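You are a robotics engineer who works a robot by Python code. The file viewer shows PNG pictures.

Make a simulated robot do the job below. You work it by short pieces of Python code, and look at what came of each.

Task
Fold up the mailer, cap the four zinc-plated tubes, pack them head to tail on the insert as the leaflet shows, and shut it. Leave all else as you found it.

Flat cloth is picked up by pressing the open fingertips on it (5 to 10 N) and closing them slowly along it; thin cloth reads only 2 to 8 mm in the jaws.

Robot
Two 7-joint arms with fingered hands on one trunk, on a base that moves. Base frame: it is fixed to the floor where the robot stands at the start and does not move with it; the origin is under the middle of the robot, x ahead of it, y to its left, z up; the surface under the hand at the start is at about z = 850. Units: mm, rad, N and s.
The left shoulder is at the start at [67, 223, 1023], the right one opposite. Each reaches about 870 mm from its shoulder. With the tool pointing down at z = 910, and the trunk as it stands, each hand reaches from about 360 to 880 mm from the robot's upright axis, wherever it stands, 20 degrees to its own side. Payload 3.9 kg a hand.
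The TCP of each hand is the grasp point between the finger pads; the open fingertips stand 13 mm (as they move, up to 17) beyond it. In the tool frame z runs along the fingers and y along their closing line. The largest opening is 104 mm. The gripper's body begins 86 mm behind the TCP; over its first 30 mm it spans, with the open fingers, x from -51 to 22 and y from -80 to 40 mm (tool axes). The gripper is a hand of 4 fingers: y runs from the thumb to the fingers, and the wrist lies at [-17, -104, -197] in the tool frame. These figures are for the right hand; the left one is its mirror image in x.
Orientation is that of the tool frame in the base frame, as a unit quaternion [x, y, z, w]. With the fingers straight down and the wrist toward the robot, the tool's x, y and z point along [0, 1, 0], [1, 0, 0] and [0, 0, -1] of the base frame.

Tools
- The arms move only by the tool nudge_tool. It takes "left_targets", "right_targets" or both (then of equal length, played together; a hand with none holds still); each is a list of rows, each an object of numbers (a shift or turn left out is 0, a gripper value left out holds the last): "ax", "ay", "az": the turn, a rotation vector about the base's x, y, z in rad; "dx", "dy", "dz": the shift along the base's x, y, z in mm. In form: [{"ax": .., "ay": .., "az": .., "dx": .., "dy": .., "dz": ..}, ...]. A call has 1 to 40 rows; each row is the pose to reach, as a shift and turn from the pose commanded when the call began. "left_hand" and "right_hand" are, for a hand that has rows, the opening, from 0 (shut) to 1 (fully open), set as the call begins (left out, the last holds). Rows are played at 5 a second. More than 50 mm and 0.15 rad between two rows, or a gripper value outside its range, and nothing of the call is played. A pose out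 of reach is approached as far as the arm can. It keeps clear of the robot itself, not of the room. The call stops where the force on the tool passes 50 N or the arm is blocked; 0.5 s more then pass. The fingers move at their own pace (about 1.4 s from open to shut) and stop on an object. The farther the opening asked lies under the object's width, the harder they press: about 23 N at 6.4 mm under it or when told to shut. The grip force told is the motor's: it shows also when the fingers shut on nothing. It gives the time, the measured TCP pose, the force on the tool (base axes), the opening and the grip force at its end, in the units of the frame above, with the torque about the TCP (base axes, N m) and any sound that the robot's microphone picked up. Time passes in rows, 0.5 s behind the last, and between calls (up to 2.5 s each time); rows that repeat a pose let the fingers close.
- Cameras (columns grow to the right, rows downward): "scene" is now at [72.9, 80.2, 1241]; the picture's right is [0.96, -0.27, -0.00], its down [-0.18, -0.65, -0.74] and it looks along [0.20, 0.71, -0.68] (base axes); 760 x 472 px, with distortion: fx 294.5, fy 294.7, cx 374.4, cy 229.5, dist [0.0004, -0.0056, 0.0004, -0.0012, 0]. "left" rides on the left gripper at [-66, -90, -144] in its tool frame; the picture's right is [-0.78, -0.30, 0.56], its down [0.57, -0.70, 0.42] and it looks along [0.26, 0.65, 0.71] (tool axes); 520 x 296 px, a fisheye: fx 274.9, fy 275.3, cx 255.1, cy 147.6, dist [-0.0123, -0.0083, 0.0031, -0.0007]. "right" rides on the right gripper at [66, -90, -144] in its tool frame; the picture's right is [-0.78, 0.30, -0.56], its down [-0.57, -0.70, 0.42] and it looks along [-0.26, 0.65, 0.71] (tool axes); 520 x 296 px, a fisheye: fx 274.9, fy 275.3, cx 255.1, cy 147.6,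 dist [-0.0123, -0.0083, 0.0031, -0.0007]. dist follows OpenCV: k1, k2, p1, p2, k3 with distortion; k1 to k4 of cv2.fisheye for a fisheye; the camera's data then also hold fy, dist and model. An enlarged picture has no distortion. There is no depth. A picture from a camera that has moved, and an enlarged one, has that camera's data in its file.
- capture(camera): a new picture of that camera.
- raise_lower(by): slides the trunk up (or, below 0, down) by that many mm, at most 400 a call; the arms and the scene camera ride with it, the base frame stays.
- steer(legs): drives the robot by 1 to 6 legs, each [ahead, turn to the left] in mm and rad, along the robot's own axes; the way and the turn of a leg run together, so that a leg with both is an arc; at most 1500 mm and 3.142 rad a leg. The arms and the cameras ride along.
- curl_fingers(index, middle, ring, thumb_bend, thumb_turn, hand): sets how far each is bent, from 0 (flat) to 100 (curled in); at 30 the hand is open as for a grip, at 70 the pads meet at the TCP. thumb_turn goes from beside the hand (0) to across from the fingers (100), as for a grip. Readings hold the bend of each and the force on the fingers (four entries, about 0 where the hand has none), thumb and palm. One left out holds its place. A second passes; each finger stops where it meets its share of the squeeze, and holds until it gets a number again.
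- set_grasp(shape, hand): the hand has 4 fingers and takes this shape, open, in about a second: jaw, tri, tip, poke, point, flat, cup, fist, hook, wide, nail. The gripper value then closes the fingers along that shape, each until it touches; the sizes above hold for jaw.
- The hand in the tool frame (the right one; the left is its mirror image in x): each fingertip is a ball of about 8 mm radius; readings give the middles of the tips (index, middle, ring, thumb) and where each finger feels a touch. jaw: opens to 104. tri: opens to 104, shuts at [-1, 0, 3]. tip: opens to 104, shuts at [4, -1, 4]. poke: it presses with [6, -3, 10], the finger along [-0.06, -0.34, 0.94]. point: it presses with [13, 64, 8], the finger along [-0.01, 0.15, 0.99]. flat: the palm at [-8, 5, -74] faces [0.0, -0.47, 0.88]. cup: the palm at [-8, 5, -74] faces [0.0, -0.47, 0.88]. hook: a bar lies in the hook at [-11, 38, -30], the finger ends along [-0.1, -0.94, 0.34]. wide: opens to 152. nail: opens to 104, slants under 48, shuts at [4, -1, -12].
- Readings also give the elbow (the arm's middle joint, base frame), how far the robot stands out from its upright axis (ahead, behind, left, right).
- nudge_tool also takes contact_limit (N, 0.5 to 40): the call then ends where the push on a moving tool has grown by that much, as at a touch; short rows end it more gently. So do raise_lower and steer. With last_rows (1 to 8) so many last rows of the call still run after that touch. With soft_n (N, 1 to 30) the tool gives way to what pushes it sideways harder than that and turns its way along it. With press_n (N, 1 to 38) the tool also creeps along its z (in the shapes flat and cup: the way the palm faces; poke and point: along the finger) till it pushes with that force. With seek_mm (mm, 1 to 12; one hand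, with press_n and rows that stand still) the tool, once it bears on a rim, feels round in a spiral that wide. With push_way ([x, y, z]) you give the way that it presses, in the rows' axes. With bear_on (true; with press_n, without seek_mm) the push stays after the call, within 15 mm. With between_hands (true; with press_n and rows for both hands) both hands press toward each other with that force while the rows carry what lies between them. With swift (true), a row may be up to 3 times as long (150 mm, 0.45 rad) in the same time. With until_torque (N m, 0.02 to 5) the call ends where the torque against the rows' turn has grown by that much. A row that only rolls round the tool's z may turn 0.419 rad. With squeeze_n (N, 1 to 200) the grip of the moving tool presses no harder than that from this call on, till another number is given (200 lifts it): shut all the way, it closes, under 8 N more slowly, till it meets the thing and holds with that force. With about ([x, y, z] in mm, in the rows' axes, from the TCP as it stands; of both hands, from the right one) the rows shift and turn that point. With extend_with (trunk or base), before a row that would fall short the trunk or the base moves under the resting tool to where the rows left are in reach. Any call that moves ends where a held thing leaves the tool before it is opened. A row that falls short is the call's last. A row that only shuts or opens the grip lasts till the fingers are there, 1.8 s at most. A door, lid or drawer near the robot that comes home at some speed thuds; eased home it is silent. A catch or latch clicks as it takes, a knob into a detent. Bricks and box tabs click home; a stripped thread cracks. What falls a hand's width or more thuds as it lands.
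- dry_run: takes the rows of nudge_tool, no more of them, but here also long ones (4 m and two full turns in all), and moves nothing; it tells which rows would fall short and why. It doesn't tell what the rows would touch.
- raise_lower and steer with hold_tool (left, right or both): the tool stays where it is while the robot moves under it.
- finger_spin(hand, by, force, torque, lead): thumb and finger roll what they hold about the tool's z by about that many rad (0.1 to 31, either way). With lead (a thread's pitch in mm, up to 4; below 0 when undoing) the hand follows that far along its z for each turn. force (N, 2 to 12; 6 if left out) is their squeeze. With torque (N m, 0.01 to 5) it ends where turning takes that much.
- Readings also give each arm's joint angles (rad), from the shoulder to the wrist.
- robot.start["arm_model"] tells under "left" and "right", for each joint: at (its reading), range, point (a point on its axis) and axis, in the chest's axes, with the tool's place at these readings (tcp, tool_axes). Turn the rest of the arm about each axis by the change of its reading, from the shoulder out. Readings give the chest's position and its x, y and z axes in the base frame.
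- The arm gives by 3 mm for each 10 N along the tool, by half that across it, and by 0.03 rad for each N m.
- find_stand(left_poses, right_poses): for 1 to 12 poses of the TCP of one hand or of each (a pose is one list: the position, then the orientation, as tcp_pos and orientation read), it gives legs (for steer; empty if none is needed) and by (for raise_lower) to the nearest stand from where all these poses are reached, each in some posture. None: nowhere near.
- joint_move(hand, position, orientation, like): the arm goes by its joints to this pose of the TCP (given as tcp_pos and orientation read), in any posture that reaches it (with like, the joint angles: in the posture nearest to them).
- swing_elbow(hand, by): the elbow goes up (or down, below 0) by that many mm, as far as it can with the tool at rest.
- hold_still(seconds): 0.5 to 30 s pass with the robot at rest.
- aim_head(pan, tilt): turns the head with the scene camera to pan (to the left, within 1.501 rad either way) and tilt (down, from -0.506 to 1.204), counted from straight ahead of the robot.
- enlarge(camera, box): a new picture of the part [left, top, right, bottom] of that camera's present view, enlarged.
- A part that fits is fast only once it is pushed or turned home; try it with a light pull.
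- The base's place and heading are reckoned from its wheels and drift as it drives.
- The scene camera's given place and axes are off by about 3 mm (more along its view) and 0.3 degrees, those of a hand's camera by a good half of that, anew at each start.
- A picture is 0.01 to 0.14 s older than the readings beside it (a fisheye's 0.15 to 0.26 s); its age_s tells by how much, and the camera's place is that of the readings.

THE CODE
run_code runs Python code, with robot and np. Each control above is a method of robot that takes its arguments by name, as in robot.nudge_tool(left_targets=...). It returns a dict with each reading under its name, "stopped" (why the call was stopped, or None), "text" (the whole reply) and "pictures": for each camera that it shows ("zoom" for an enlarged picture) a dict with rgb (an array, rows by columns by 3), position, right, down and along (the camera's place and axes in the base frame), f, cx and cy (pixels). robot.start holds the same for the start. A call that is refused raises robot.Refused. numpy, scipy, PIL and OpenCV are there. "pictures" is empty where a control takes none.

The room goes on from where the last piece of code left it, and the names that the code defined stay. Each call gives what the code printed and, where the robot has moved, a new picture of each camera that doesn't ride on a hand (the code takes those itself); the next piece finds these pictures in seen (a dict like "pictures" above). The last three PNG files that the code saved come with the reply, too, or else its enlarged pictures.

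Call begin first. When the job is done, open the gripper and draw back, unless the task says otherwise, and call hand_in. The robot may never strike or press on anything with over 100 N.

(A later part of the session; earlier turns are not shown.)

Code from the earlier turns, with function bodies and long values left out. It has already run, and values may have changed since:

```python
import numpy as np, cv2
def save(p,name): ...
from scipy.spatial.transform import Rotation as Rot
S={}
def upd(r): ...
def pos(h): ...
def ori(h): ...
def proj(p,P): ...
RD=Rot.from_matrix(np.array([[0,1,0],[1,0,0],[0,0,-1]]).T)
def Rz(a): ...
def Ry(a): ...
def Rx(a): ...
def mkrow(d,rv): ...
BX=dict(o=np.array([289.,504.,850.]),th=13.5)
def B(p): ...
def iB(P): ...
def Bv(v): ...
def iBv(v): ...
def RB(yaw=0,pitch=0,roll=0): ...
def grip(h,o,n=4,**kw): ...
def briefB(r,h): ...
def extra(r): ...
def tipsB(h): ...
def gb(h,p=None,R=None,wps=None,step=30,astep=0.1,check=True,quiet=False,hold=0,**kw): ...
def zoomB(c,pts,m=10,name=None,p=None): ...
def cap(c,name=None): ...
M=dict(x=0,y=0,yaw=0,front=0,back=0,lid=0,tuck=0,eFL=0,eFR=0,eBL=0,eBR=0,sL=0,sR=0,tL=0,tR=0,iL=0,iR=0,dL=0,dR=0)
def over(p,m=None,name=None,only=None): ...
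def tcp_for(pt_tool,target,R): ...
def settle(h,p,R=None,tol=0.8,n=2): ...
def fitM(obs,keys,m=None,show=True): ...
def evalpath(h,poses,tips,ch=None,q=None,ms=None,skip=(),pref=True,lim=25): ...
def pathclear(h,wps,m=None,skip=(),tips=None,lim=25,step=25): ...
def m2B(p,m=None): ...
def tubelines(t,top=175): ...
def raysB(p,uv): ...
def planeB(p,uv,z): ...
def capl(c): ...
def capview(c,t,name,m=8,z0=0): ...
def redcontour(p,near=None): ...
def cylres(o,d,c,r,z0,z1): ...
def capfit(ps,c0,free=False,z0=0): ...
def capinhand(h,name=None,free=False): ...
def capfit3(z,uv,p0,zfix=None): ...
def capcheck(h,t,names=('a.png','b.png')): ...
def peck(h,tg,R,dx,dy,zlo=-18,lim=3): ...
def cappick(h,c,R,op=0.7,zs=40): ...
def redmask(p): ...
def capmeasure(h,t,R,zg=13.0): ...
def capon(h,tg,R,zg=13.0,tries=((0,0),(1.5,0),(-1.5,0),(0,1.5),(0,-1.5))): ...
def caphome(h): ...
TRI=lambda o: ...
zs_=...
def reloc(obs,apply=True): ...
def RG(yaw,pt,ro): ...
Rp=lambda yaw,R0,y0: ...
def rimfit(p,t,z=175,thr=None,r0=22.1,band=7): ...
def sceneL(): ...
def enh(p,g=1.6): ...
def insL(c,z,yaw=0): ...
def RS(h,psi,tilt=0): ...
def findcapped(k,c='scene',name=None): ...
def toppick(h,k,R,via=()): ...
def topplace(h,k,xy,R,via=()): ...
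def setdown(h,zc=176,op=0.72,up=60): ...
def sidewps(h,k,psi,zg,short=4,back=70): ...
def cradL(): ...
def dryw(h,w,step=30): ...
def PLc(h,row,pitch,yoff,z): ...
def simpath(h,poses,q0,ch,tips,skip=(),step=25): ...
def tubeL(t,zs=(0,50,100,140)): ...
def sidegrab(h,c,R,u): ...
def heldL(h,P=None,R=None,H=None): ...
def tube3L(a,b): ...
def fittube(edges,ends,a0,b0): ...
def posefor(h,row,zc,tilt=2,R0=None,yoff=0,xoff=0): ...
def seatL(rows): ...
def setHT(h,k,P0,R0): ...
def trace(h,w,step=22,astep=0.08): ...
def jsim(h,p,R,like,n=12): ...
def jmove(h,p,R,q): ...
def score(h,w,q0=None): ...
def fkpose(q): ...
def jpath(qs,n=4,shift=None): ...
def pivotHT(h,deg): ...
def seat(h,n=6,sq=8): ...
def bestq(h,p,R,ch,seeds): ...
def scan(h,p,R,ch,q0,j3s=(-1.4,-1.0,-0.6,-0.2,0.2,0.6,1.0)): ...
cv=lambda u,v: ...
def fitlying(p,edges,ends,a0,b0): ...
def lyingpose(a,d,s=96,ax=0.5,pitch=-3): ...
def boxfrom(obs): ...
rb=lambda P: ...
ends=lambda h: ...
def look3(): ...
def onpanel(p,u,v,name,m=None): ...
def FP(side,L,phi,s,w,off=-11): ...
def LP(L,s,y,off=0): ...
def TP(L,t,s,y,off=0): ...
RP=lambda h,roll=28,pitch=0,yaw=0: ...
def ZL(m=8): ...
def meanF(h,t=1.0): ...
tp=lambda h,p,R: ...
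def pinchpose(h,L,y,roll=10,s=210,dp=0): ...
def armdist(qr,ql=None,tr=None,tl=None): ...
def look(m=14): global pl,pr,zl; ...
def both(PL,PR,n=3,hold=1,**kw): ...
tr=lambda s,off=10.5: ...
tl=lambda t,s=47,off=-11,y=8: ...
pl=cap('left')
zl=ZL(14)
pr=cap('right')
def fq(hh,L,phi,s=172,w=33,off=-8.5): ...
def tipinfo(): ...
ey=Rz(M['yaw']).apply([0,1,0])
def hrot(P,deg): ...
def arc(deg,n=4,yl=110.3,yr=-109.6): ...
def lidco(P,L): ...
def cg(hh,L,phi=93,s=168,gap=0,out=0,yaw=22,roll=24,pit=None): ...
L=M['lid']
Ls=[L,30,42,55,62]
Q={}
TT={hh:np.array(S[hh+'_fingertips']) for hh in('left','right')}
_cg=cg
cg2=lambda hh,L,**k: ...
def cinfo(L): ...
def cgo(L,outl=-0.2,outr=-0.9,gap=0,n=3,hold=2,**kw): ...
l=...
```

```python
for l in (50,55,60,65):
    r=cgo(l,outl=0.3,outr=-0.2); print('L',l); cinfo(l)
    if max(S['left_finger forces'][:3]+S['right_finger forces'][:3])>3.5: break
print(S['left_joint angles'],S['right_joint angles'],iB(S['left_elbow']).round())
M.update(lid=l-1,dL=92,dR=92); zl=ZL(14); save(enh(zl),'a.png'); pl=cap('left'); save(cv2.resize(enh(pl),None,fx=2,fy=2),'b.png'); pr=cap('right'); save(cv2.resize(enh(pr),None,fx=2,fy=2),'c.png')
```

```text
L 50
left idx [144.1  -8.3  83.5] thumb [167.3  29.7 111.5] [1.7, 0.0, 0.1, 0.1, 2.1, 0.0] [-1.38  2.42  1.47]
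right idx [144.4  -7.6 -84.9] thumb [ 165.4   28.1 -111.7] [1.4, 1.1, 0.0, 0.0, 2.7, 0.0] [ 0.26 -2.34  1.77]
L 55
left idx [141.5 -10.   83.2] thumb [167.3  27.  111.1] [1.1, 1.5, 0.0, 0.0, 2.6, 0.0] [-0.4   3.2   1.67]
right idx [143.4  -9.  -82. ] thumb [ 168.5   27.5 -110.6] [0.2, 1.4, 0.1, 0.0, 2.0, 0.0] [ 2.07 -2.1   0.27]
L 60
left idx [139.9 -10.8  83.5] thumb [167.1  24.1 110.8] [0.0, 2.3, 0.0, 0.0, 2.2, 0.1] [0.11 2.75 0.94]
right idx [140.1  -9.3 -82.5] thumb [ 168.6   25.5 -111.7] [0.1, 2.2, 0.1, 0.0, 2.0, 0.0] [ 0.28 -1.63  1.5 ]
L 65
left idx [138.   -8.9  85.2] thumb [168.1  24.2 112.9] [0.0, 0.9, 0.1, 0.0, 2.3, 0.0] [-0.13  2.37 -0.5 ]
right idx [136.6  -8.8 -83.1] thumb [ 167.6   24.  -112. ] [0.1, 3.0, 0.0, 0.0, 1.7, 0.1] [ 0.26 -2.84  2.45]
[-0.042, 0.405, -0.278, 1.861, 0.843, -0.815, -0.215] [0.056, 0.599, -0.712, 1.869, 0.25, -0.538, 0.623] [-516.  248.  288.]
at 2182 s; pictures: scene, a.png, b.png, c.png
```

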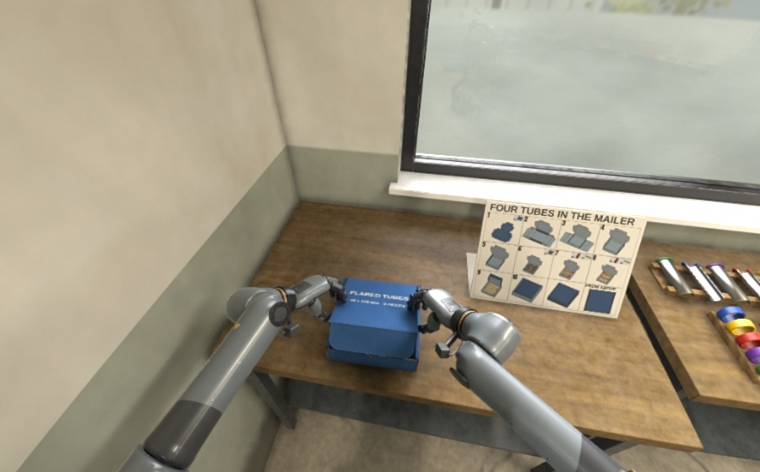

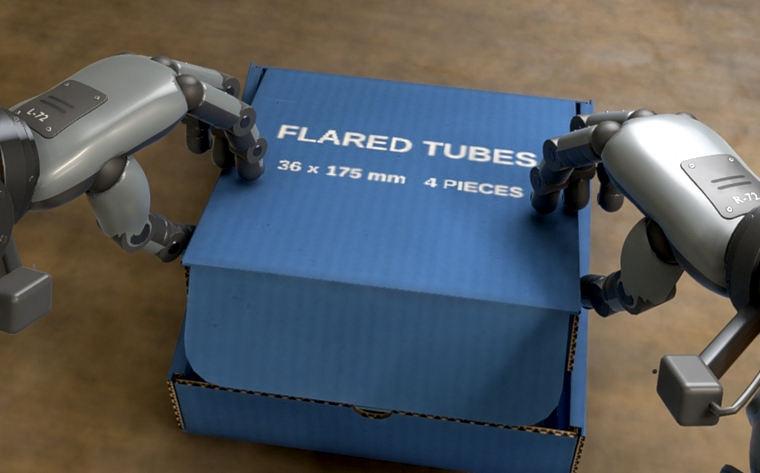

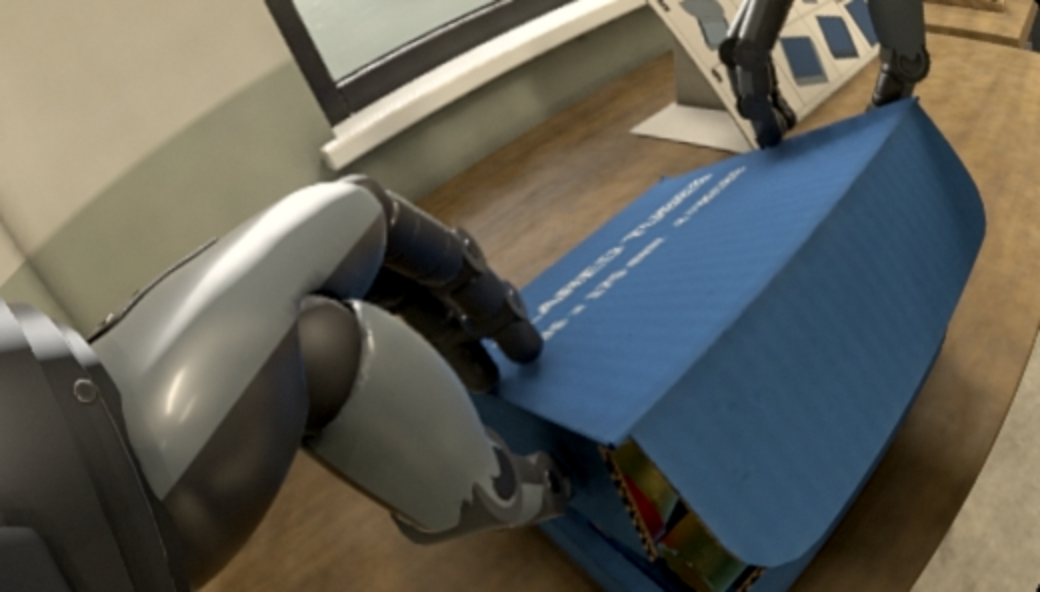

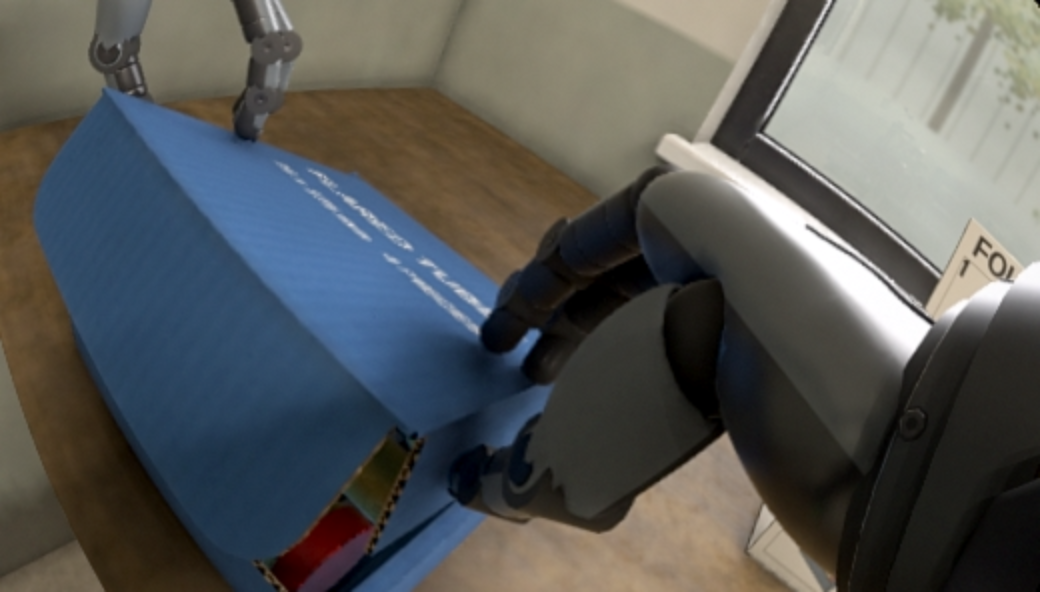

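```python
pl_,pr_=iB(pos('left')),iB(pos('right'))
r=both([(pl_+ey*7+[0,0,0],ori('left'))],[(pr_-ey*7+[0,0,0],ori('right'))],n=4,hold=2); cinfo(65)
pl_,pr_=iB(pos('left')),iB(pos('right'))
r=both([(pl_+ey*6+[6,0,12],ori('left')),(pl_+ey*40+[15,0,40],ori('left'))],[(pr_-ey*6+[6,0,12],ori('right')),(pr_-ey*40+[15,0,40],ori('right'))],n=5,hold=2); cinfo(65)
look()
```

```text
left t=2183.2 stop=None B=[-47.7 114.4 129.3] F=[-0.  -0.2  0.2] T=[-0.   -0.01  0.  ] open=34.8 grip=0.0 ff=[0.1, 0.4, 0.1, 0.0, 0.1, 0.1]
   elbowB=[-515.  253.  289.] j=[-0.04  0.42 -0.27  1.86  0.87 -0.81 -0.23]
right t=2183.2 stop=None B=[ -32.1 -101.6  128.7] F=[-0.2 -0.7 -0.5] T=[-0.01 -0.04 -0.01] open=33.2 grip=0.1 ff=[0.0, 0.1, 0.0, 0.1, 0.1, 0.0]
   elbowB=[-411. -450.  311.] j=[ 0.06  0.62 -0.71  1.87  0.27 -0.53  0.62]
left idx [139.1  -8.7  91.1] thumb [169.7  23.7 118. ] [0.1, 0.4, 0.1, 0.0, 0.1, 0.1] [ 0.21 -0.06  0.49]
right idx [135.2  -9.2 -88. ] thumb [ 166.4   22.3 -115.5] [0.0, 0.0, 0.0, 0.0, 0.1, 0.1] [-0.03  0.54  0.23]
left t=2186.8 stop=None B=[-34.5 155.  169.7] F=[ 0.3  1.1 -0.3] T=[0.   0.01 0.  ] open=33.9 grip=0.0 ff=[0.0, 0.0, 0.0, 0.0, 0.0, 0.0]
   elbowB=[-501.  275.  301.] j=[ 0.    0.5  -0.18  1.89  0.98 -0.9  -0.22]
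right t=2186.8 stop=None B=[ -15.5 -141.5  168.9] F=[-0.5 -0.3  0. ] T=[-0.   -0.01 -0.01] open=33.2 grip=0.0 ff=[0.0, 0.0, 0.0, 0.0, 0.1, 0.1]
   elbowB=[-394. -491.  348.] j=[ 0.1   0.79 -0.67  1.97  0.43 -0.54  0.63]
left idx [142.2 -51.9 130.9] thumb [172.7 -19.5 157.8] [0.0, 0.0, 0.0, 0.0, 0.0, 0.0] [-0.05 -0.13 -0.29]
right idx [ 139.4  -51.4 -128.9] thumb [ 170.5  -19.9 -156.3] [0.1, 0.0, 0.0, 0.1, 0.1, 0.0] [-0.15 -0.08 -0.27]
at 2188 s; pictures: scene, a.png, b.png, c.png
```

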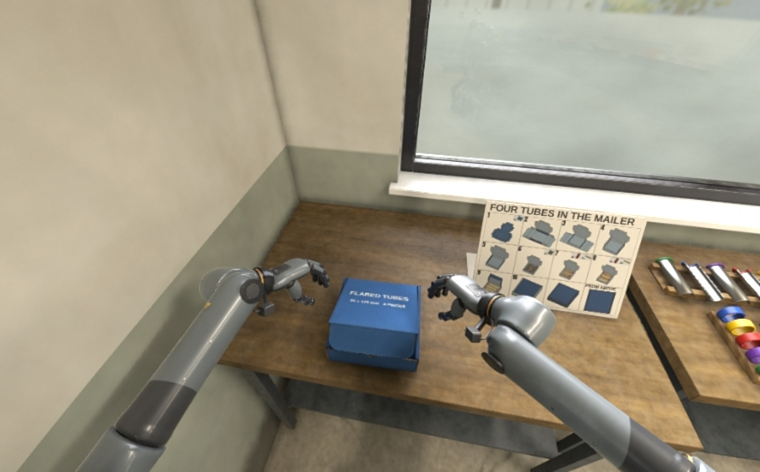

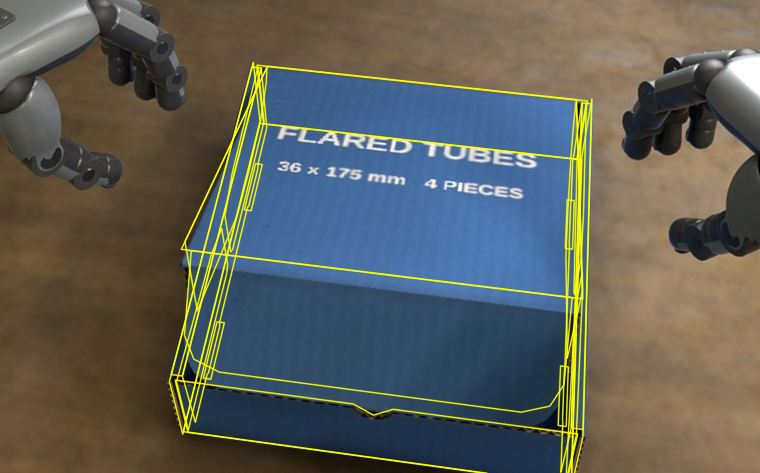

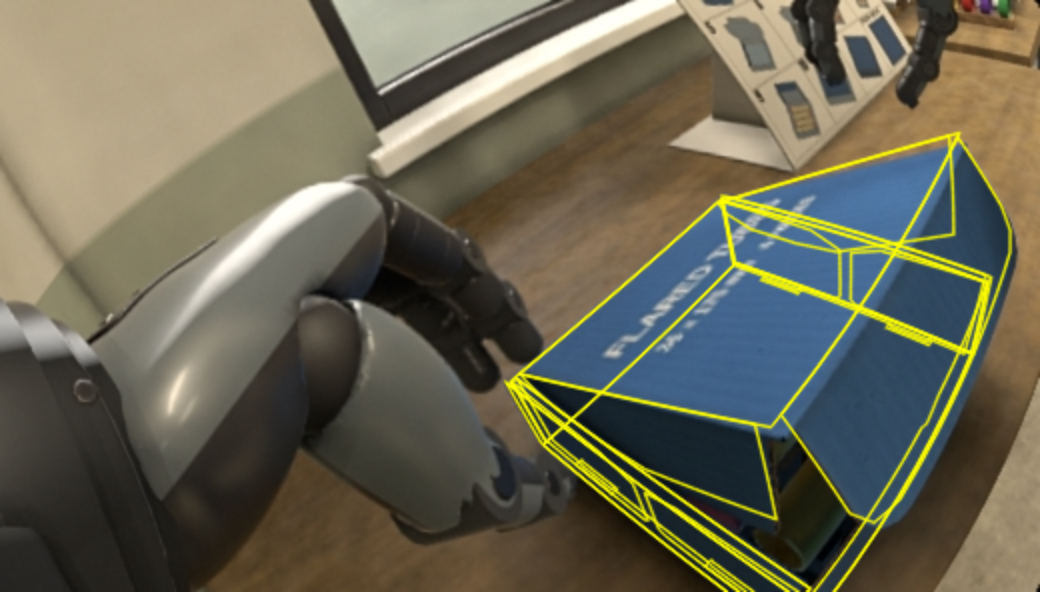

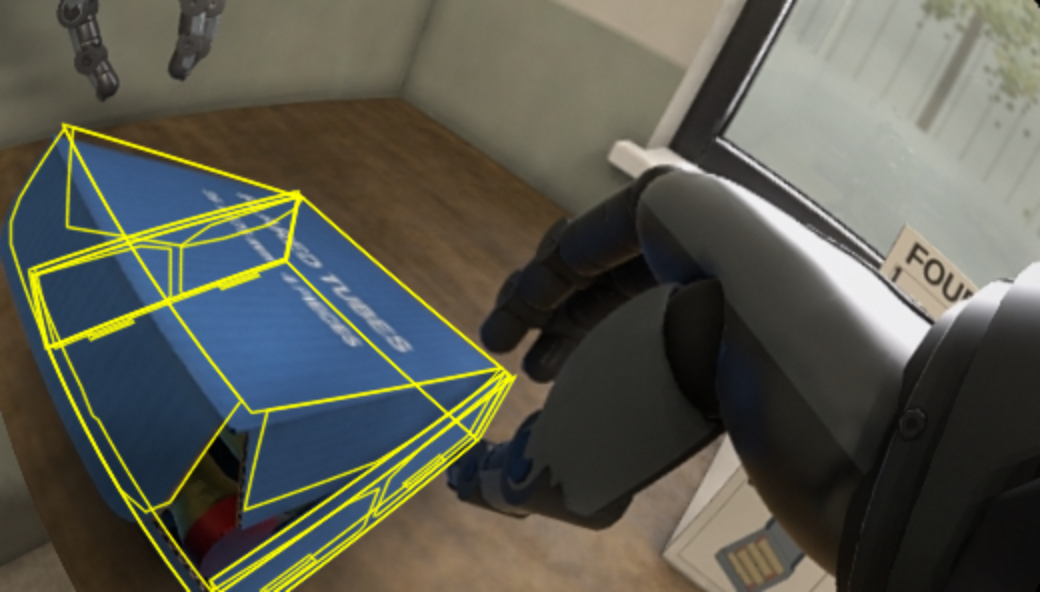

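```python
M.update(dL=90,dR=90)
fitM([(zl,'lid',1,183,262),(zl,'lid',2,580,312),(pl,'tuck',3,885/2,526/2),(pr,'tuck',4,138/2,518/2),(pl,'dL',5,775/2,527/2),(pr,'dR',5,243/2,526/2)],['lid','tuck'])
print('left cam',iB(pl['position']).round(),iBv(pl['along']).round(2))
def camat(hh,P,R):
    p=dict(cap_l); o=B(P)+R.apply([-66,-90,-144]); p.update(position=o,right=R.apply([-0.78,-0.30,0.56]),down=R.apply([0.57,-0.70,0.42]),along=R.apply([0.26,0.65,0.71])); return p
cap_l=pl; pts=[m2B((-109.5,105,69)),m2B((-109.5,0,69)),m2B((-109.5,-105,69)),m2B((-90,100,150)),m2B((-109.5,105,0))]
for P,yaw,pit,roll in [((-70,185,110),25,-10,25),((-60,190,90),30,-15,30),((-50,190,80),35,-10,35),((-80,180,90),25,-20,30)]:
    R=Rz(BX['th'])*Ry(pit)*Rz(-yaw)*Rx(-roll)*RD; c_=camat('left',P,R); print(P,iB(c_['position']).round(),proj(c_,B(np.array(pts))).round().tolist())
    pathclear('left',[(np.array(P,float),R)],M,lim=120)
```

```text
{'lid': 66.6, 'tuck': 81.0} res [-2.3  2.9  0.3  2.7 -0.2 -6.1 -2.4 -6.9 -0.4  3.1  0.7 -0.8]
left cam [-162.  178.  297.] [ 0.8  -0.25 -0.55]
(-70, 185, 110) [-177.  224.  252.] [[392.0, 194.0], [434.0, 119.0], [454.0, 73.0], [375.0, 99.0], [385.0, 234.0]]
  path left margin 0.66 err 0.0 q [ 0.   0.6 -0.2  1.7  1.2 -1.  -0.4] [(37, 'dL', 'index_t'), (37, 'lid', 'index_t'), (44, 'wallL', 'w7'), (55, 'sL', 'index_t'), (55, 'tL', 'index_t'), (60, 'iL', 'index_t')]
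(-60, 190, 90) [-169.  248.  224.] [[403.0, 173.0], [431.0, 102.0], [443.0, 63.0], [380.0, 66.0], [395.0, 223.0]]
  path left margin 0.69 err 0.0 q [ 0.1  0.6 -0.2  1.5  1.4 -1.  -0.7] [(20, 'wallL', 'w7'), (36, 'dL', 'index_t'), (36, 'lid', 'index_t'), (47, 'sL', 'index_t'), (47, 'tL', 'index_t'), (53, 'iL', 'index_t')]
(-50, 190, 80) [-134.  265.  223.] [[404.0, 171.0], [421.0, 104.0], [428.0, 67.0], [398.0, 66.0], [386.0, 220.0]]
  path left margin 0.71 err 0.0 q [ 0.3  0.6 -0.2  1.3  1.5 -1.2 -0.7] [(5, 'wallL', 'w7'), (34, 'dL', 'index_t'), (34, 'lid', 'index_t'), (41, 'sL', 'index_t'), (41, 'tL', 'index_t'), (47, 'iL', 'index_t')]
(-80, 180, 90) [-205.  231.  212.] [[381.0, 178.0], [424.0, 109.0], [445.0, 70.0], [346.0, 69.0], [381.0, 233.0]]
  path left margin 0.66 err 0.0 q [-0.1  0.5 -0.1  1.7  1.4 -0.9 -0.7] [(32, 'dL', 'index_t'), (32, 'lid', 'index_t'), (33, 'wallL', 'w7'), (42, 'sL', 'index_t'), (42, 'tL', 'index_t'), (47, 'iL', 'index_t')]
at 2188 s; pictures: none, as the robot has not moved
```

```python
R=Rz(BX['th'])*Ry(-6)*Rz(-16)*Rx(-18)*RD; P=np.array([-65,175,110.]); c_=camat('left',P,R); print(iB(c_['position']).round(),proj(c_,B(np.array(pts))).round().tolist())
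b=pathclear('left',[(P,R)],M,lim=120); gb('left',P,R,step=14,hold=1)
h='right'; grip(h,0.5,n=4); TT[h]=np.array(S[h+'_fingertips']); print(TT[h])
def lidpt(L,s,n,y=0):
    a=np.radians(L); return m2B(np.array([109.5,y,69])+s*np.array([-np.sin(a),0,np.cos(a)])+n*np.array([-np.cos(a),0,-np.sin(a)]))
def tk(L,t,st=36,gap=0,y=0):
    # thumb on the tuck at st, longest finger 'gap' above the lid
    a=np.radians(t); sT=214+st*np.cos(a)+9*np.sin(a); nT=st*np.sin(a)-9*np.cos(a); th=lidpt(L,sT,nT,y)
    def f(pit):
        R=RB(M['yaw'],pit,0); return max(lidco(th+iBv(R.apply(TT[h][i]-TT[h][3])),L)[1] for i in range(3))+9.5+gap
    ps=np.linspace(-70,0,141); pit=ps[np.argmin([abs(f(q)) for q in ps])]; R=RB(M['yaw'],pit,0)
    return tcp_for(TT[h][3],th,R),R,pit
L=M['lid']
for l,t,g in[(L,75,3),(L,103,3),(72,103,0),(77,103,0)]:
    p,R,pit=tk(l,t,gap=g); print(l,t,p.round(),pit,[lidco(p+iBv(R.apply(q)),l).tolist() for q in TT[h][[1,3]]],rb(p+iBv(R.apply(TT[h][3]))))
p0,R0,_=tk(L,103,gap=4); es=iBv(Bv(lidpt(L,1,0)-lidpt(L,0,0))); en=lidpt(L,0,1)-lidpt(L,0,0)
wR=[(np.array([-50,-120,215.]),RB(3,-18,10)),(p0+es*36-en*55,R0),(p0+es*36,R0)]
b=pathclear(h,wR,M,lim=60); qq=trace(h,wR); print(min(armdist(q) for q in qq)); dryw(h,wR)
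```

```text
[-172.  182.  257.] [[397.0, 217.0], [461.0, 131.0], [491.0, 76.0], [383.0, 122.0], [391.0, 248.0]]
  path left margin 0.64 err 0.0 q [-0.   0.5 -0.2  1.8  0.8 -0.9 -0.1] [(34, 'dL', 'index_t'), (34, 'lid', 'index_t'), (48, 'sL', 'index_t'), (48, 'tL', 'index_t'), (53, 'iL', 'index_t'), (56, 'eFL', 'index_t')]
left t=2189.7 stop=None B=[-64.4 175.8 109.9] F=[-0.2  0.5 -0.9] T=[-0.01 -0.05  0.02] open=33.9 grip=0.2 ff=[0.0, 0.0, 0.0, 0.0, 0.1, 0.0]
   elbowB=[-514.  271.  298.] j=[-0.04  0.5  -0.22  1.82  0.85 -0.93 -0.12]
[[ 10.6  32.3   4.3]
 [-11.4  34.2   4.8]
 [-32.   33.7   1.6]
 [ -0.2 -35.1   2.9]]
66.6 75 [-94.   2. 146.] -19.5 [[180.0, -13.3, -11.2], [232.0, 32.4, 0.0]] [-116.3    0.   131.4]
66.6 103 [-81.   3. 138.] -25.0 [[167.2, -13.5, -11.2], [214.7, 37.1, -0.0]] [-102.3   -0.   120.2]
72 103 [-86.   3. 119.] -27.0 [[164.3, -10.6, -11.2], [214.7, 37.1, 0.0]] [-106.1    0.   100.1]
77 103 [-90.   2. 102.] -32.0 [[164.3, -10.6, -11.2], [214.7, 37.1, -0.0]] [-108.    -0.    81.1]
  path right margin 0.41 err 0.0 q [-0.1  0.1 -1.   1.7 -1.1 -1.1  1.4] [(4, 'lid', 'index_t'), (6, 'tuck', 'index_t'), (37, 'dR', 'thumb_t')]
16 j5 -1.1 0.3 j6 -1.2 -0.62 j2 0.1 0.7
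(109, 'cam', 'cam')
every row is in reach
at 2191 s; pictures: scene
```

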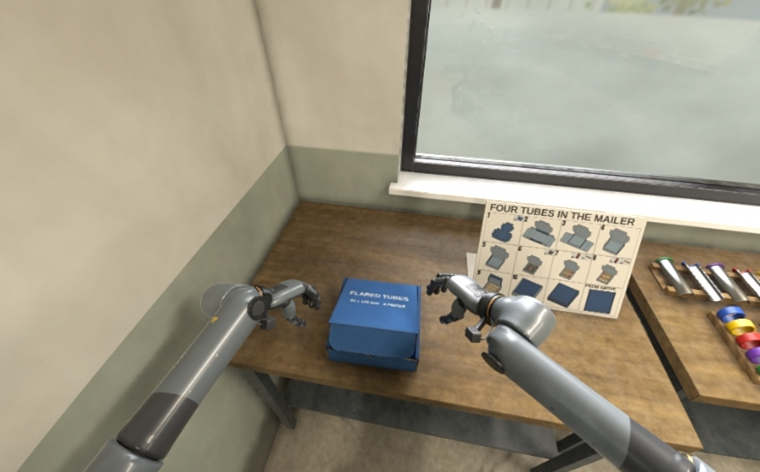

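```python
gb(h,wps=wR[:2],step=18,astep=0.08,hold=1)
if S['right_joint angles'][1]<0.3: r=upd(robot.swing_elbow(hand=h,by=25)); briefB(r,h)
settle(h,*wR[1],tol=1.5)
r=gb(h,p0+es*32-en*3,R0,step=7,hold=1,contact_limit=2); settle(h,p0+es*32-en*3,R0,tol=1)
def side():
    global zs_,pr,zl
    zs_=zoomB('left',[m2B((x,y,z_)) for x in(-135,-70) for y in (-20,115) for z_ in (50,150)],4); save(cv2.resize(enh(zs_),None,fx=1.6,fy=1.6),'a.png'); save(cv2.resize(over(zs_,only=('lid','tuck','front','dL')),None,fx=1.6,fy=1.6),'b.png')
    pr=cap('right'); save(cv2.resize(over(pr,only=('lid','tuck','front')),None,fx=2,fy=2),'c.png')
    T=tipsB('right'); print('mid',lidco(T[1],M['lid']),'thumb',lidco(T[3],M['lid']),rb(T[3]),S['right_finger forces'])
M['tuck']=76; side()
```

```text
right t=2194.6 stop=None B=[-91.3   1.8 201.3] F=[ 0.4 -0.2 -0.7] T=[ 0.01 -0.02 -0.01] open=49.6 grip=0.0 ff=[0.0, 0.0, 0.0, 0.0, 0.0, 0.0]
   elbowB=[-415. -331.  273.] j=[ 0.11  0.2  -1.07  1.8  -0.86 -1.28  1.31]
right t=2195.5 stop=None B=[-91.2   1.7 200.9] F=[-1.2 -1.  -0.4] T=[-0.04 -0.    0.  ] open=49.6 grip=0.1 ff=[0.1, 0.0, 0.1, 0.1, 0.0, 0.1]
   elbowB=[-347. -358.  296.] j=[ 0.34  0.36 -1.25  1.84 -0.68 -1.44  1.49]
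right settled [-94.6   1.1 203.3]
right t=2199.2 stop=None B=[-110.3    1.4  155.5] F=[0.1 0.6 0.5] T=[-0.   -0.02  0.  ] open=49.6 grip=0.1 ff=[0.0, 0.0, 0.0, 0.0, 0.1, 0.0]
   elbowB=[-358. -362.  299.] j=[ 0.3   0.36 -1.31  1.74 -0.75 -1.39  1.6 ]
right settled [-111.8    1.9  154.2]
mid [202.2 -17.2 -10.5] thumb [248.4  34.5   0.6] [-132.1    0.6  136. ] [0.0, 0.1, 0.0, 0.0, 0.1, 0.0]
at 2200 s; pictures: scene, a.png, b.png, c.png
```

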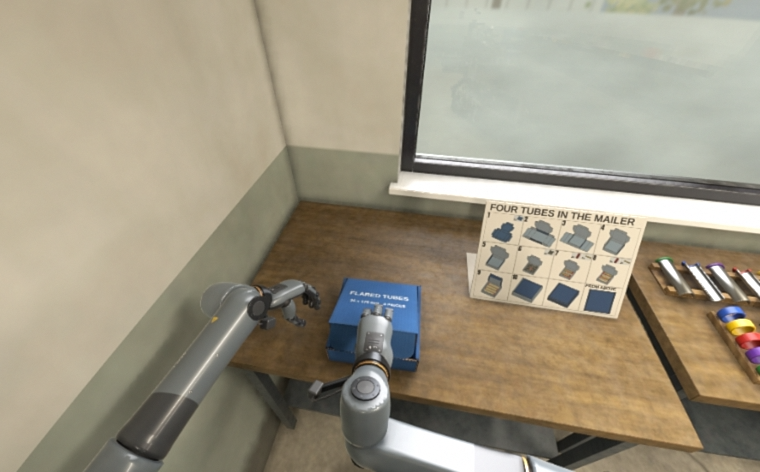

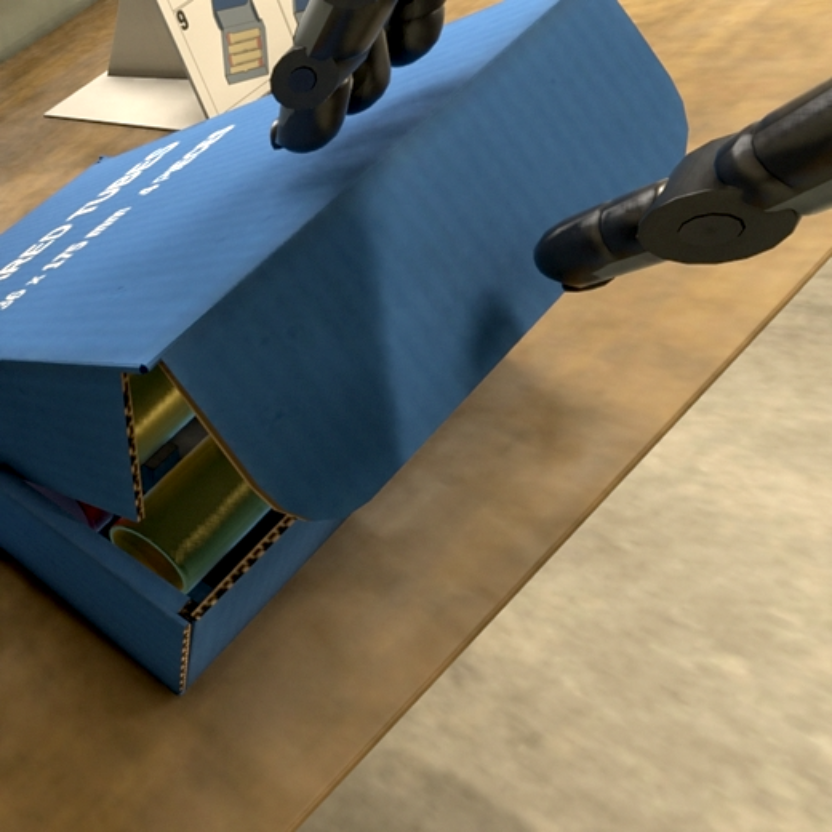

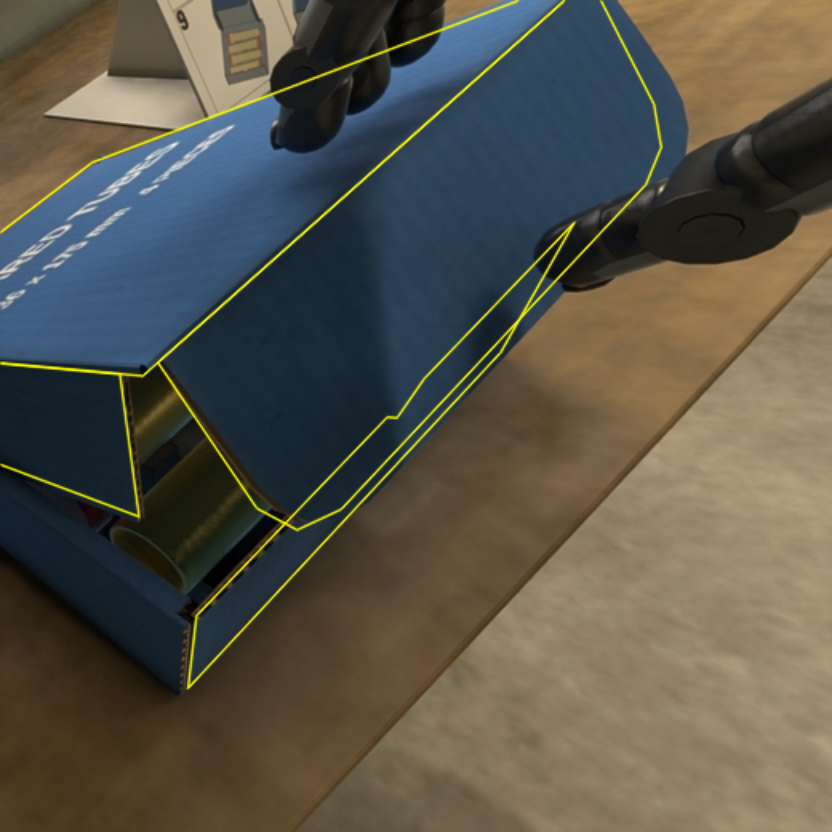

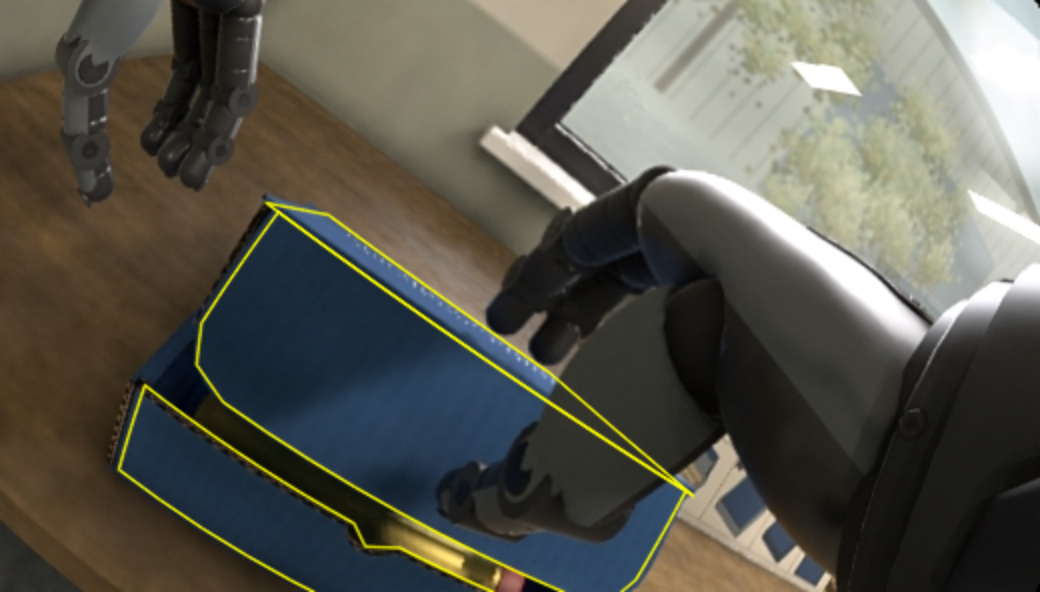

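```python
r=gb(h,p0+es*2,R0,step=3.5,hold=2); print(meanF(h,0.7))
M['tuck']=100; side()
```

```text
right t=2202.6 stop=None B=[-83.2   2.  140. ] F=[-4.4  1.2  0.6] T=[-0.01  0.1   0.  ] open=52.9 grip=0.0 ff=[0.0, 0.0, 0.0, 0.0, 3.7, 0.0]
   elbowB=[-345. -355.  297.] j=[ 0.34  0.35 -1.29  1.66 -0.71 -1.33  1.63]
[-3.62  0.41  0.9 ]
mid [170.3 -15.4 -12.1] thumb [216.5  36.4  -1. ] [-103.6   -1.   121.6] [0.0, 0.0, 0.0, 0.1, 3.7, 0.1]
at 2203 s; pictures: scene, a.png, b.png, c.png
```

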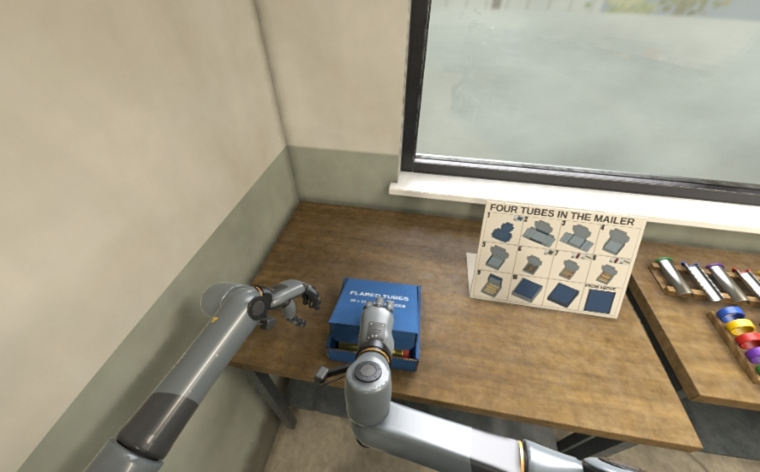

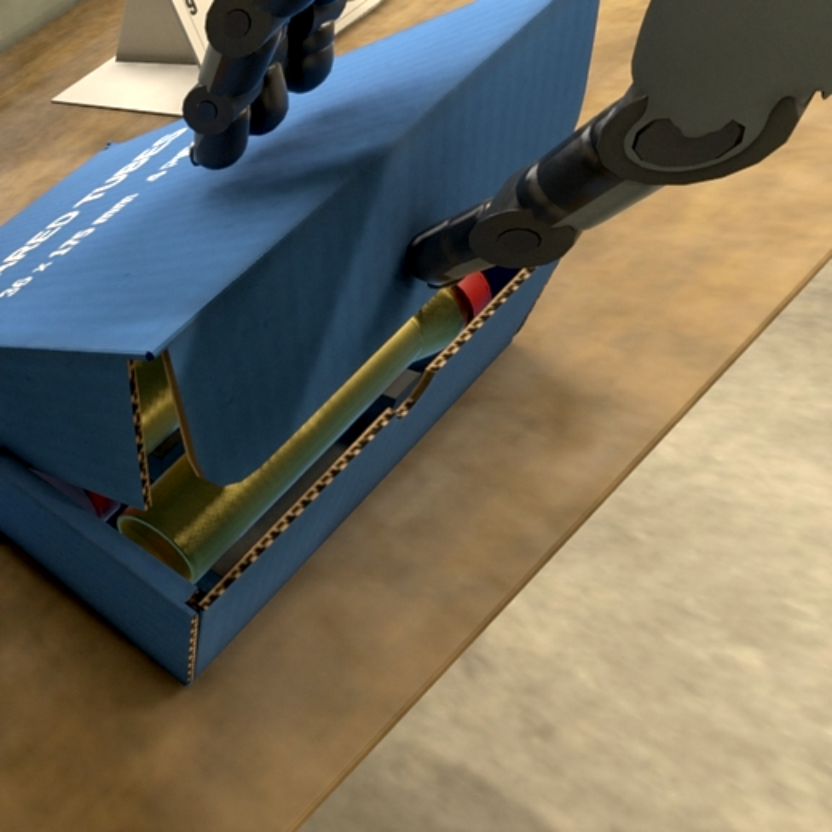

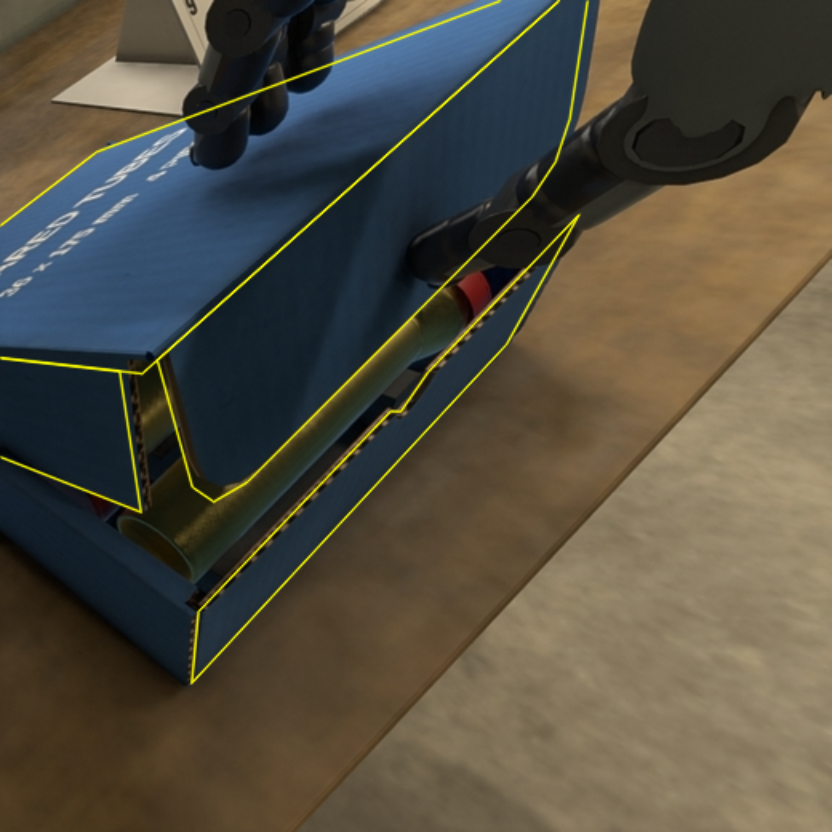

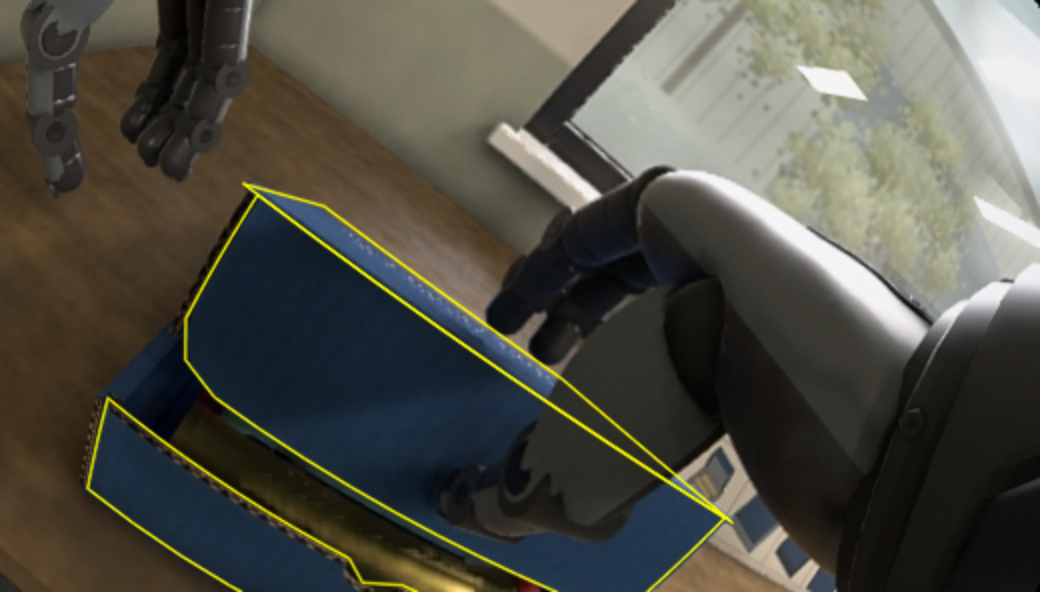

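```python
def hinge_move(h,deg,din=0,n=8,**kw):
    P=iB(pos(h)); R=ori(h); ax=Bv(Rz(M['yaw']).apply([0,-1,0])); e=lidpt(M['lid'],1,0)-lidpt(M['lid'],0,0)
    w=[(hrot(P-e*din*k/3,deg*k/3),Rot.from_rotvec(ax*np.radians(deg*k/3))*R) for k in(1,2,3)]
    return gb(h,wps=w,step=2.6,hold=2,**kw)
r=hinge_move(h,6.5,din=1.5); print(meanF(h,0.7)); M['lid']=71.6; side()
```

```text
right t=2206.0 stop=None B=[-90.4   1.9 118.5] F=[-2.4 -1.1  2.3] T=[ 0.01  0.11 -0.02] open=51.9 grip=0.1 ff=[0.1, 0.1, 0.1, 0.0, 2.4, 0.0]
   elbowB=[-351. -355.  293.] j=[ 0.33  0.34 -1.35  1.54 -0.87 -1.31  1.78]
[-2.35  0.01  1.23]
mid [170.7 -10.4 -11.9] thumb [215.7  42.4  -0.8] [-108.5   -0.8   96.9] [0.0, 0.1, 0.0, 0.0, 2.7, 0.0]
at 2207 s; pictures: scene, a.png, b.png, c.png
```

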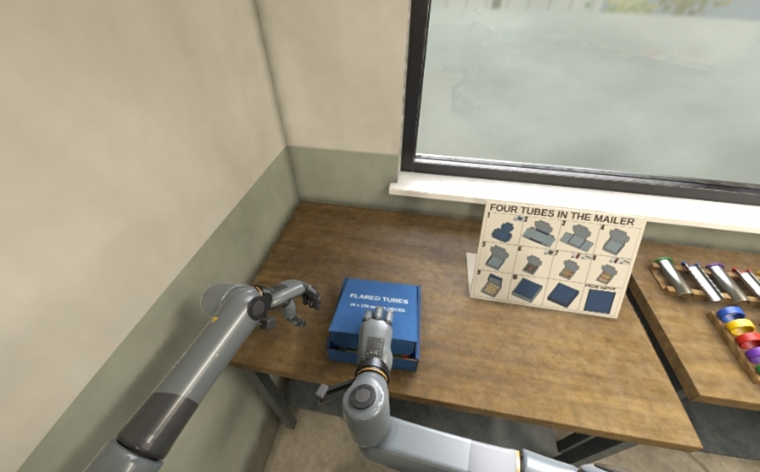

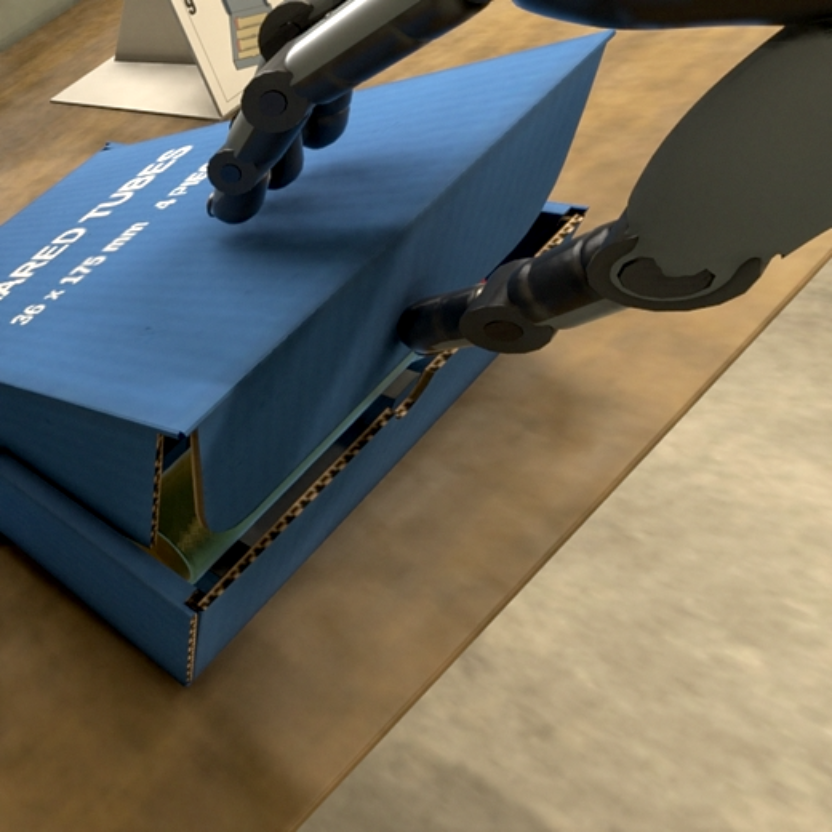

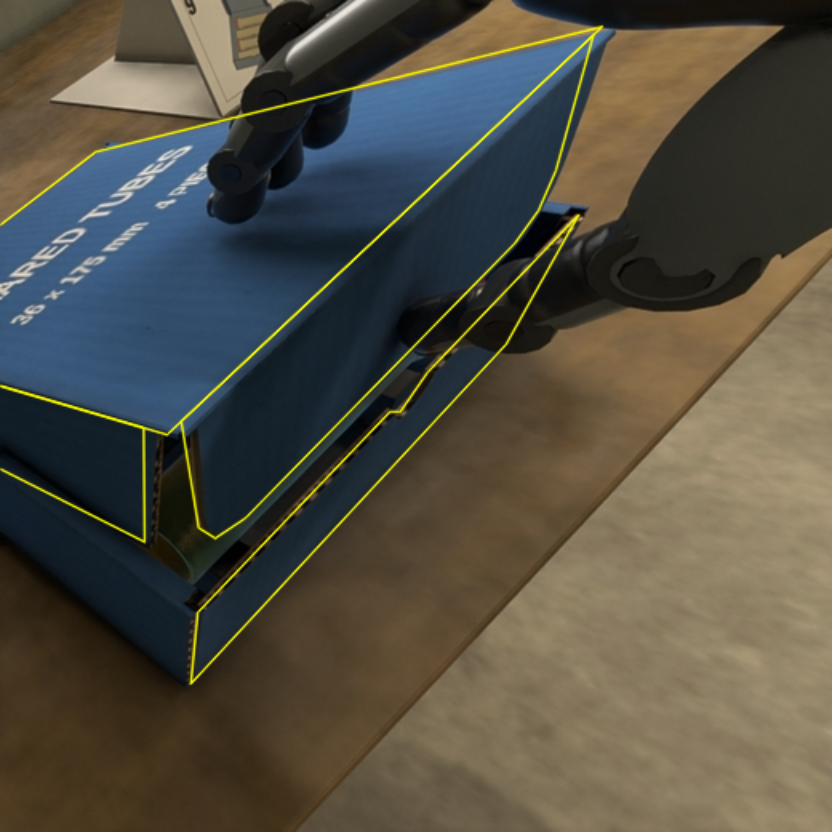

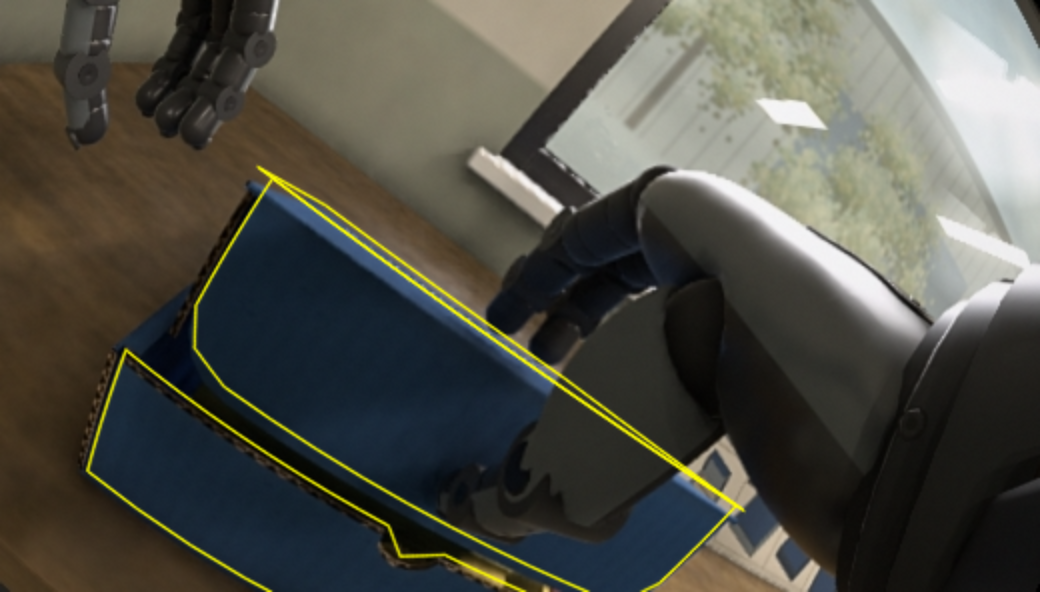

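```python
M['lid']=73; r=hinge_move(h,3.9,din=0.3,contact_limit=4); print(meanF(h,0.7)); M['lid']=76.8; M['tuck']=101; side()
```

```text
right t=2208.8 stop=None B=[-92.5   2.5 105.6] F=[-3.3 -1.2  1. ] T=[-0.03  0.08 -0.03] open=52.4 grip=0.2 ff=[0.1, 0.1, 0.0, 0.0, 3.3, 0.1]
   elbowB=[-356. -349.  294.] j=[ 0.33  0.32 -1.39  1.45 -0.96 -1.31  1.88]
[-3.08 -1.01  0.77]
mid [169.5 -14.6 -11. ] thumb [215.9  37.    0.1] [-109.1    0.1   82.3] [0.0, 0.0, 0.0, 0.0, 3.4, 0.0]
at 2210 s; pictures: scene, a.png, b.png, c.png
```

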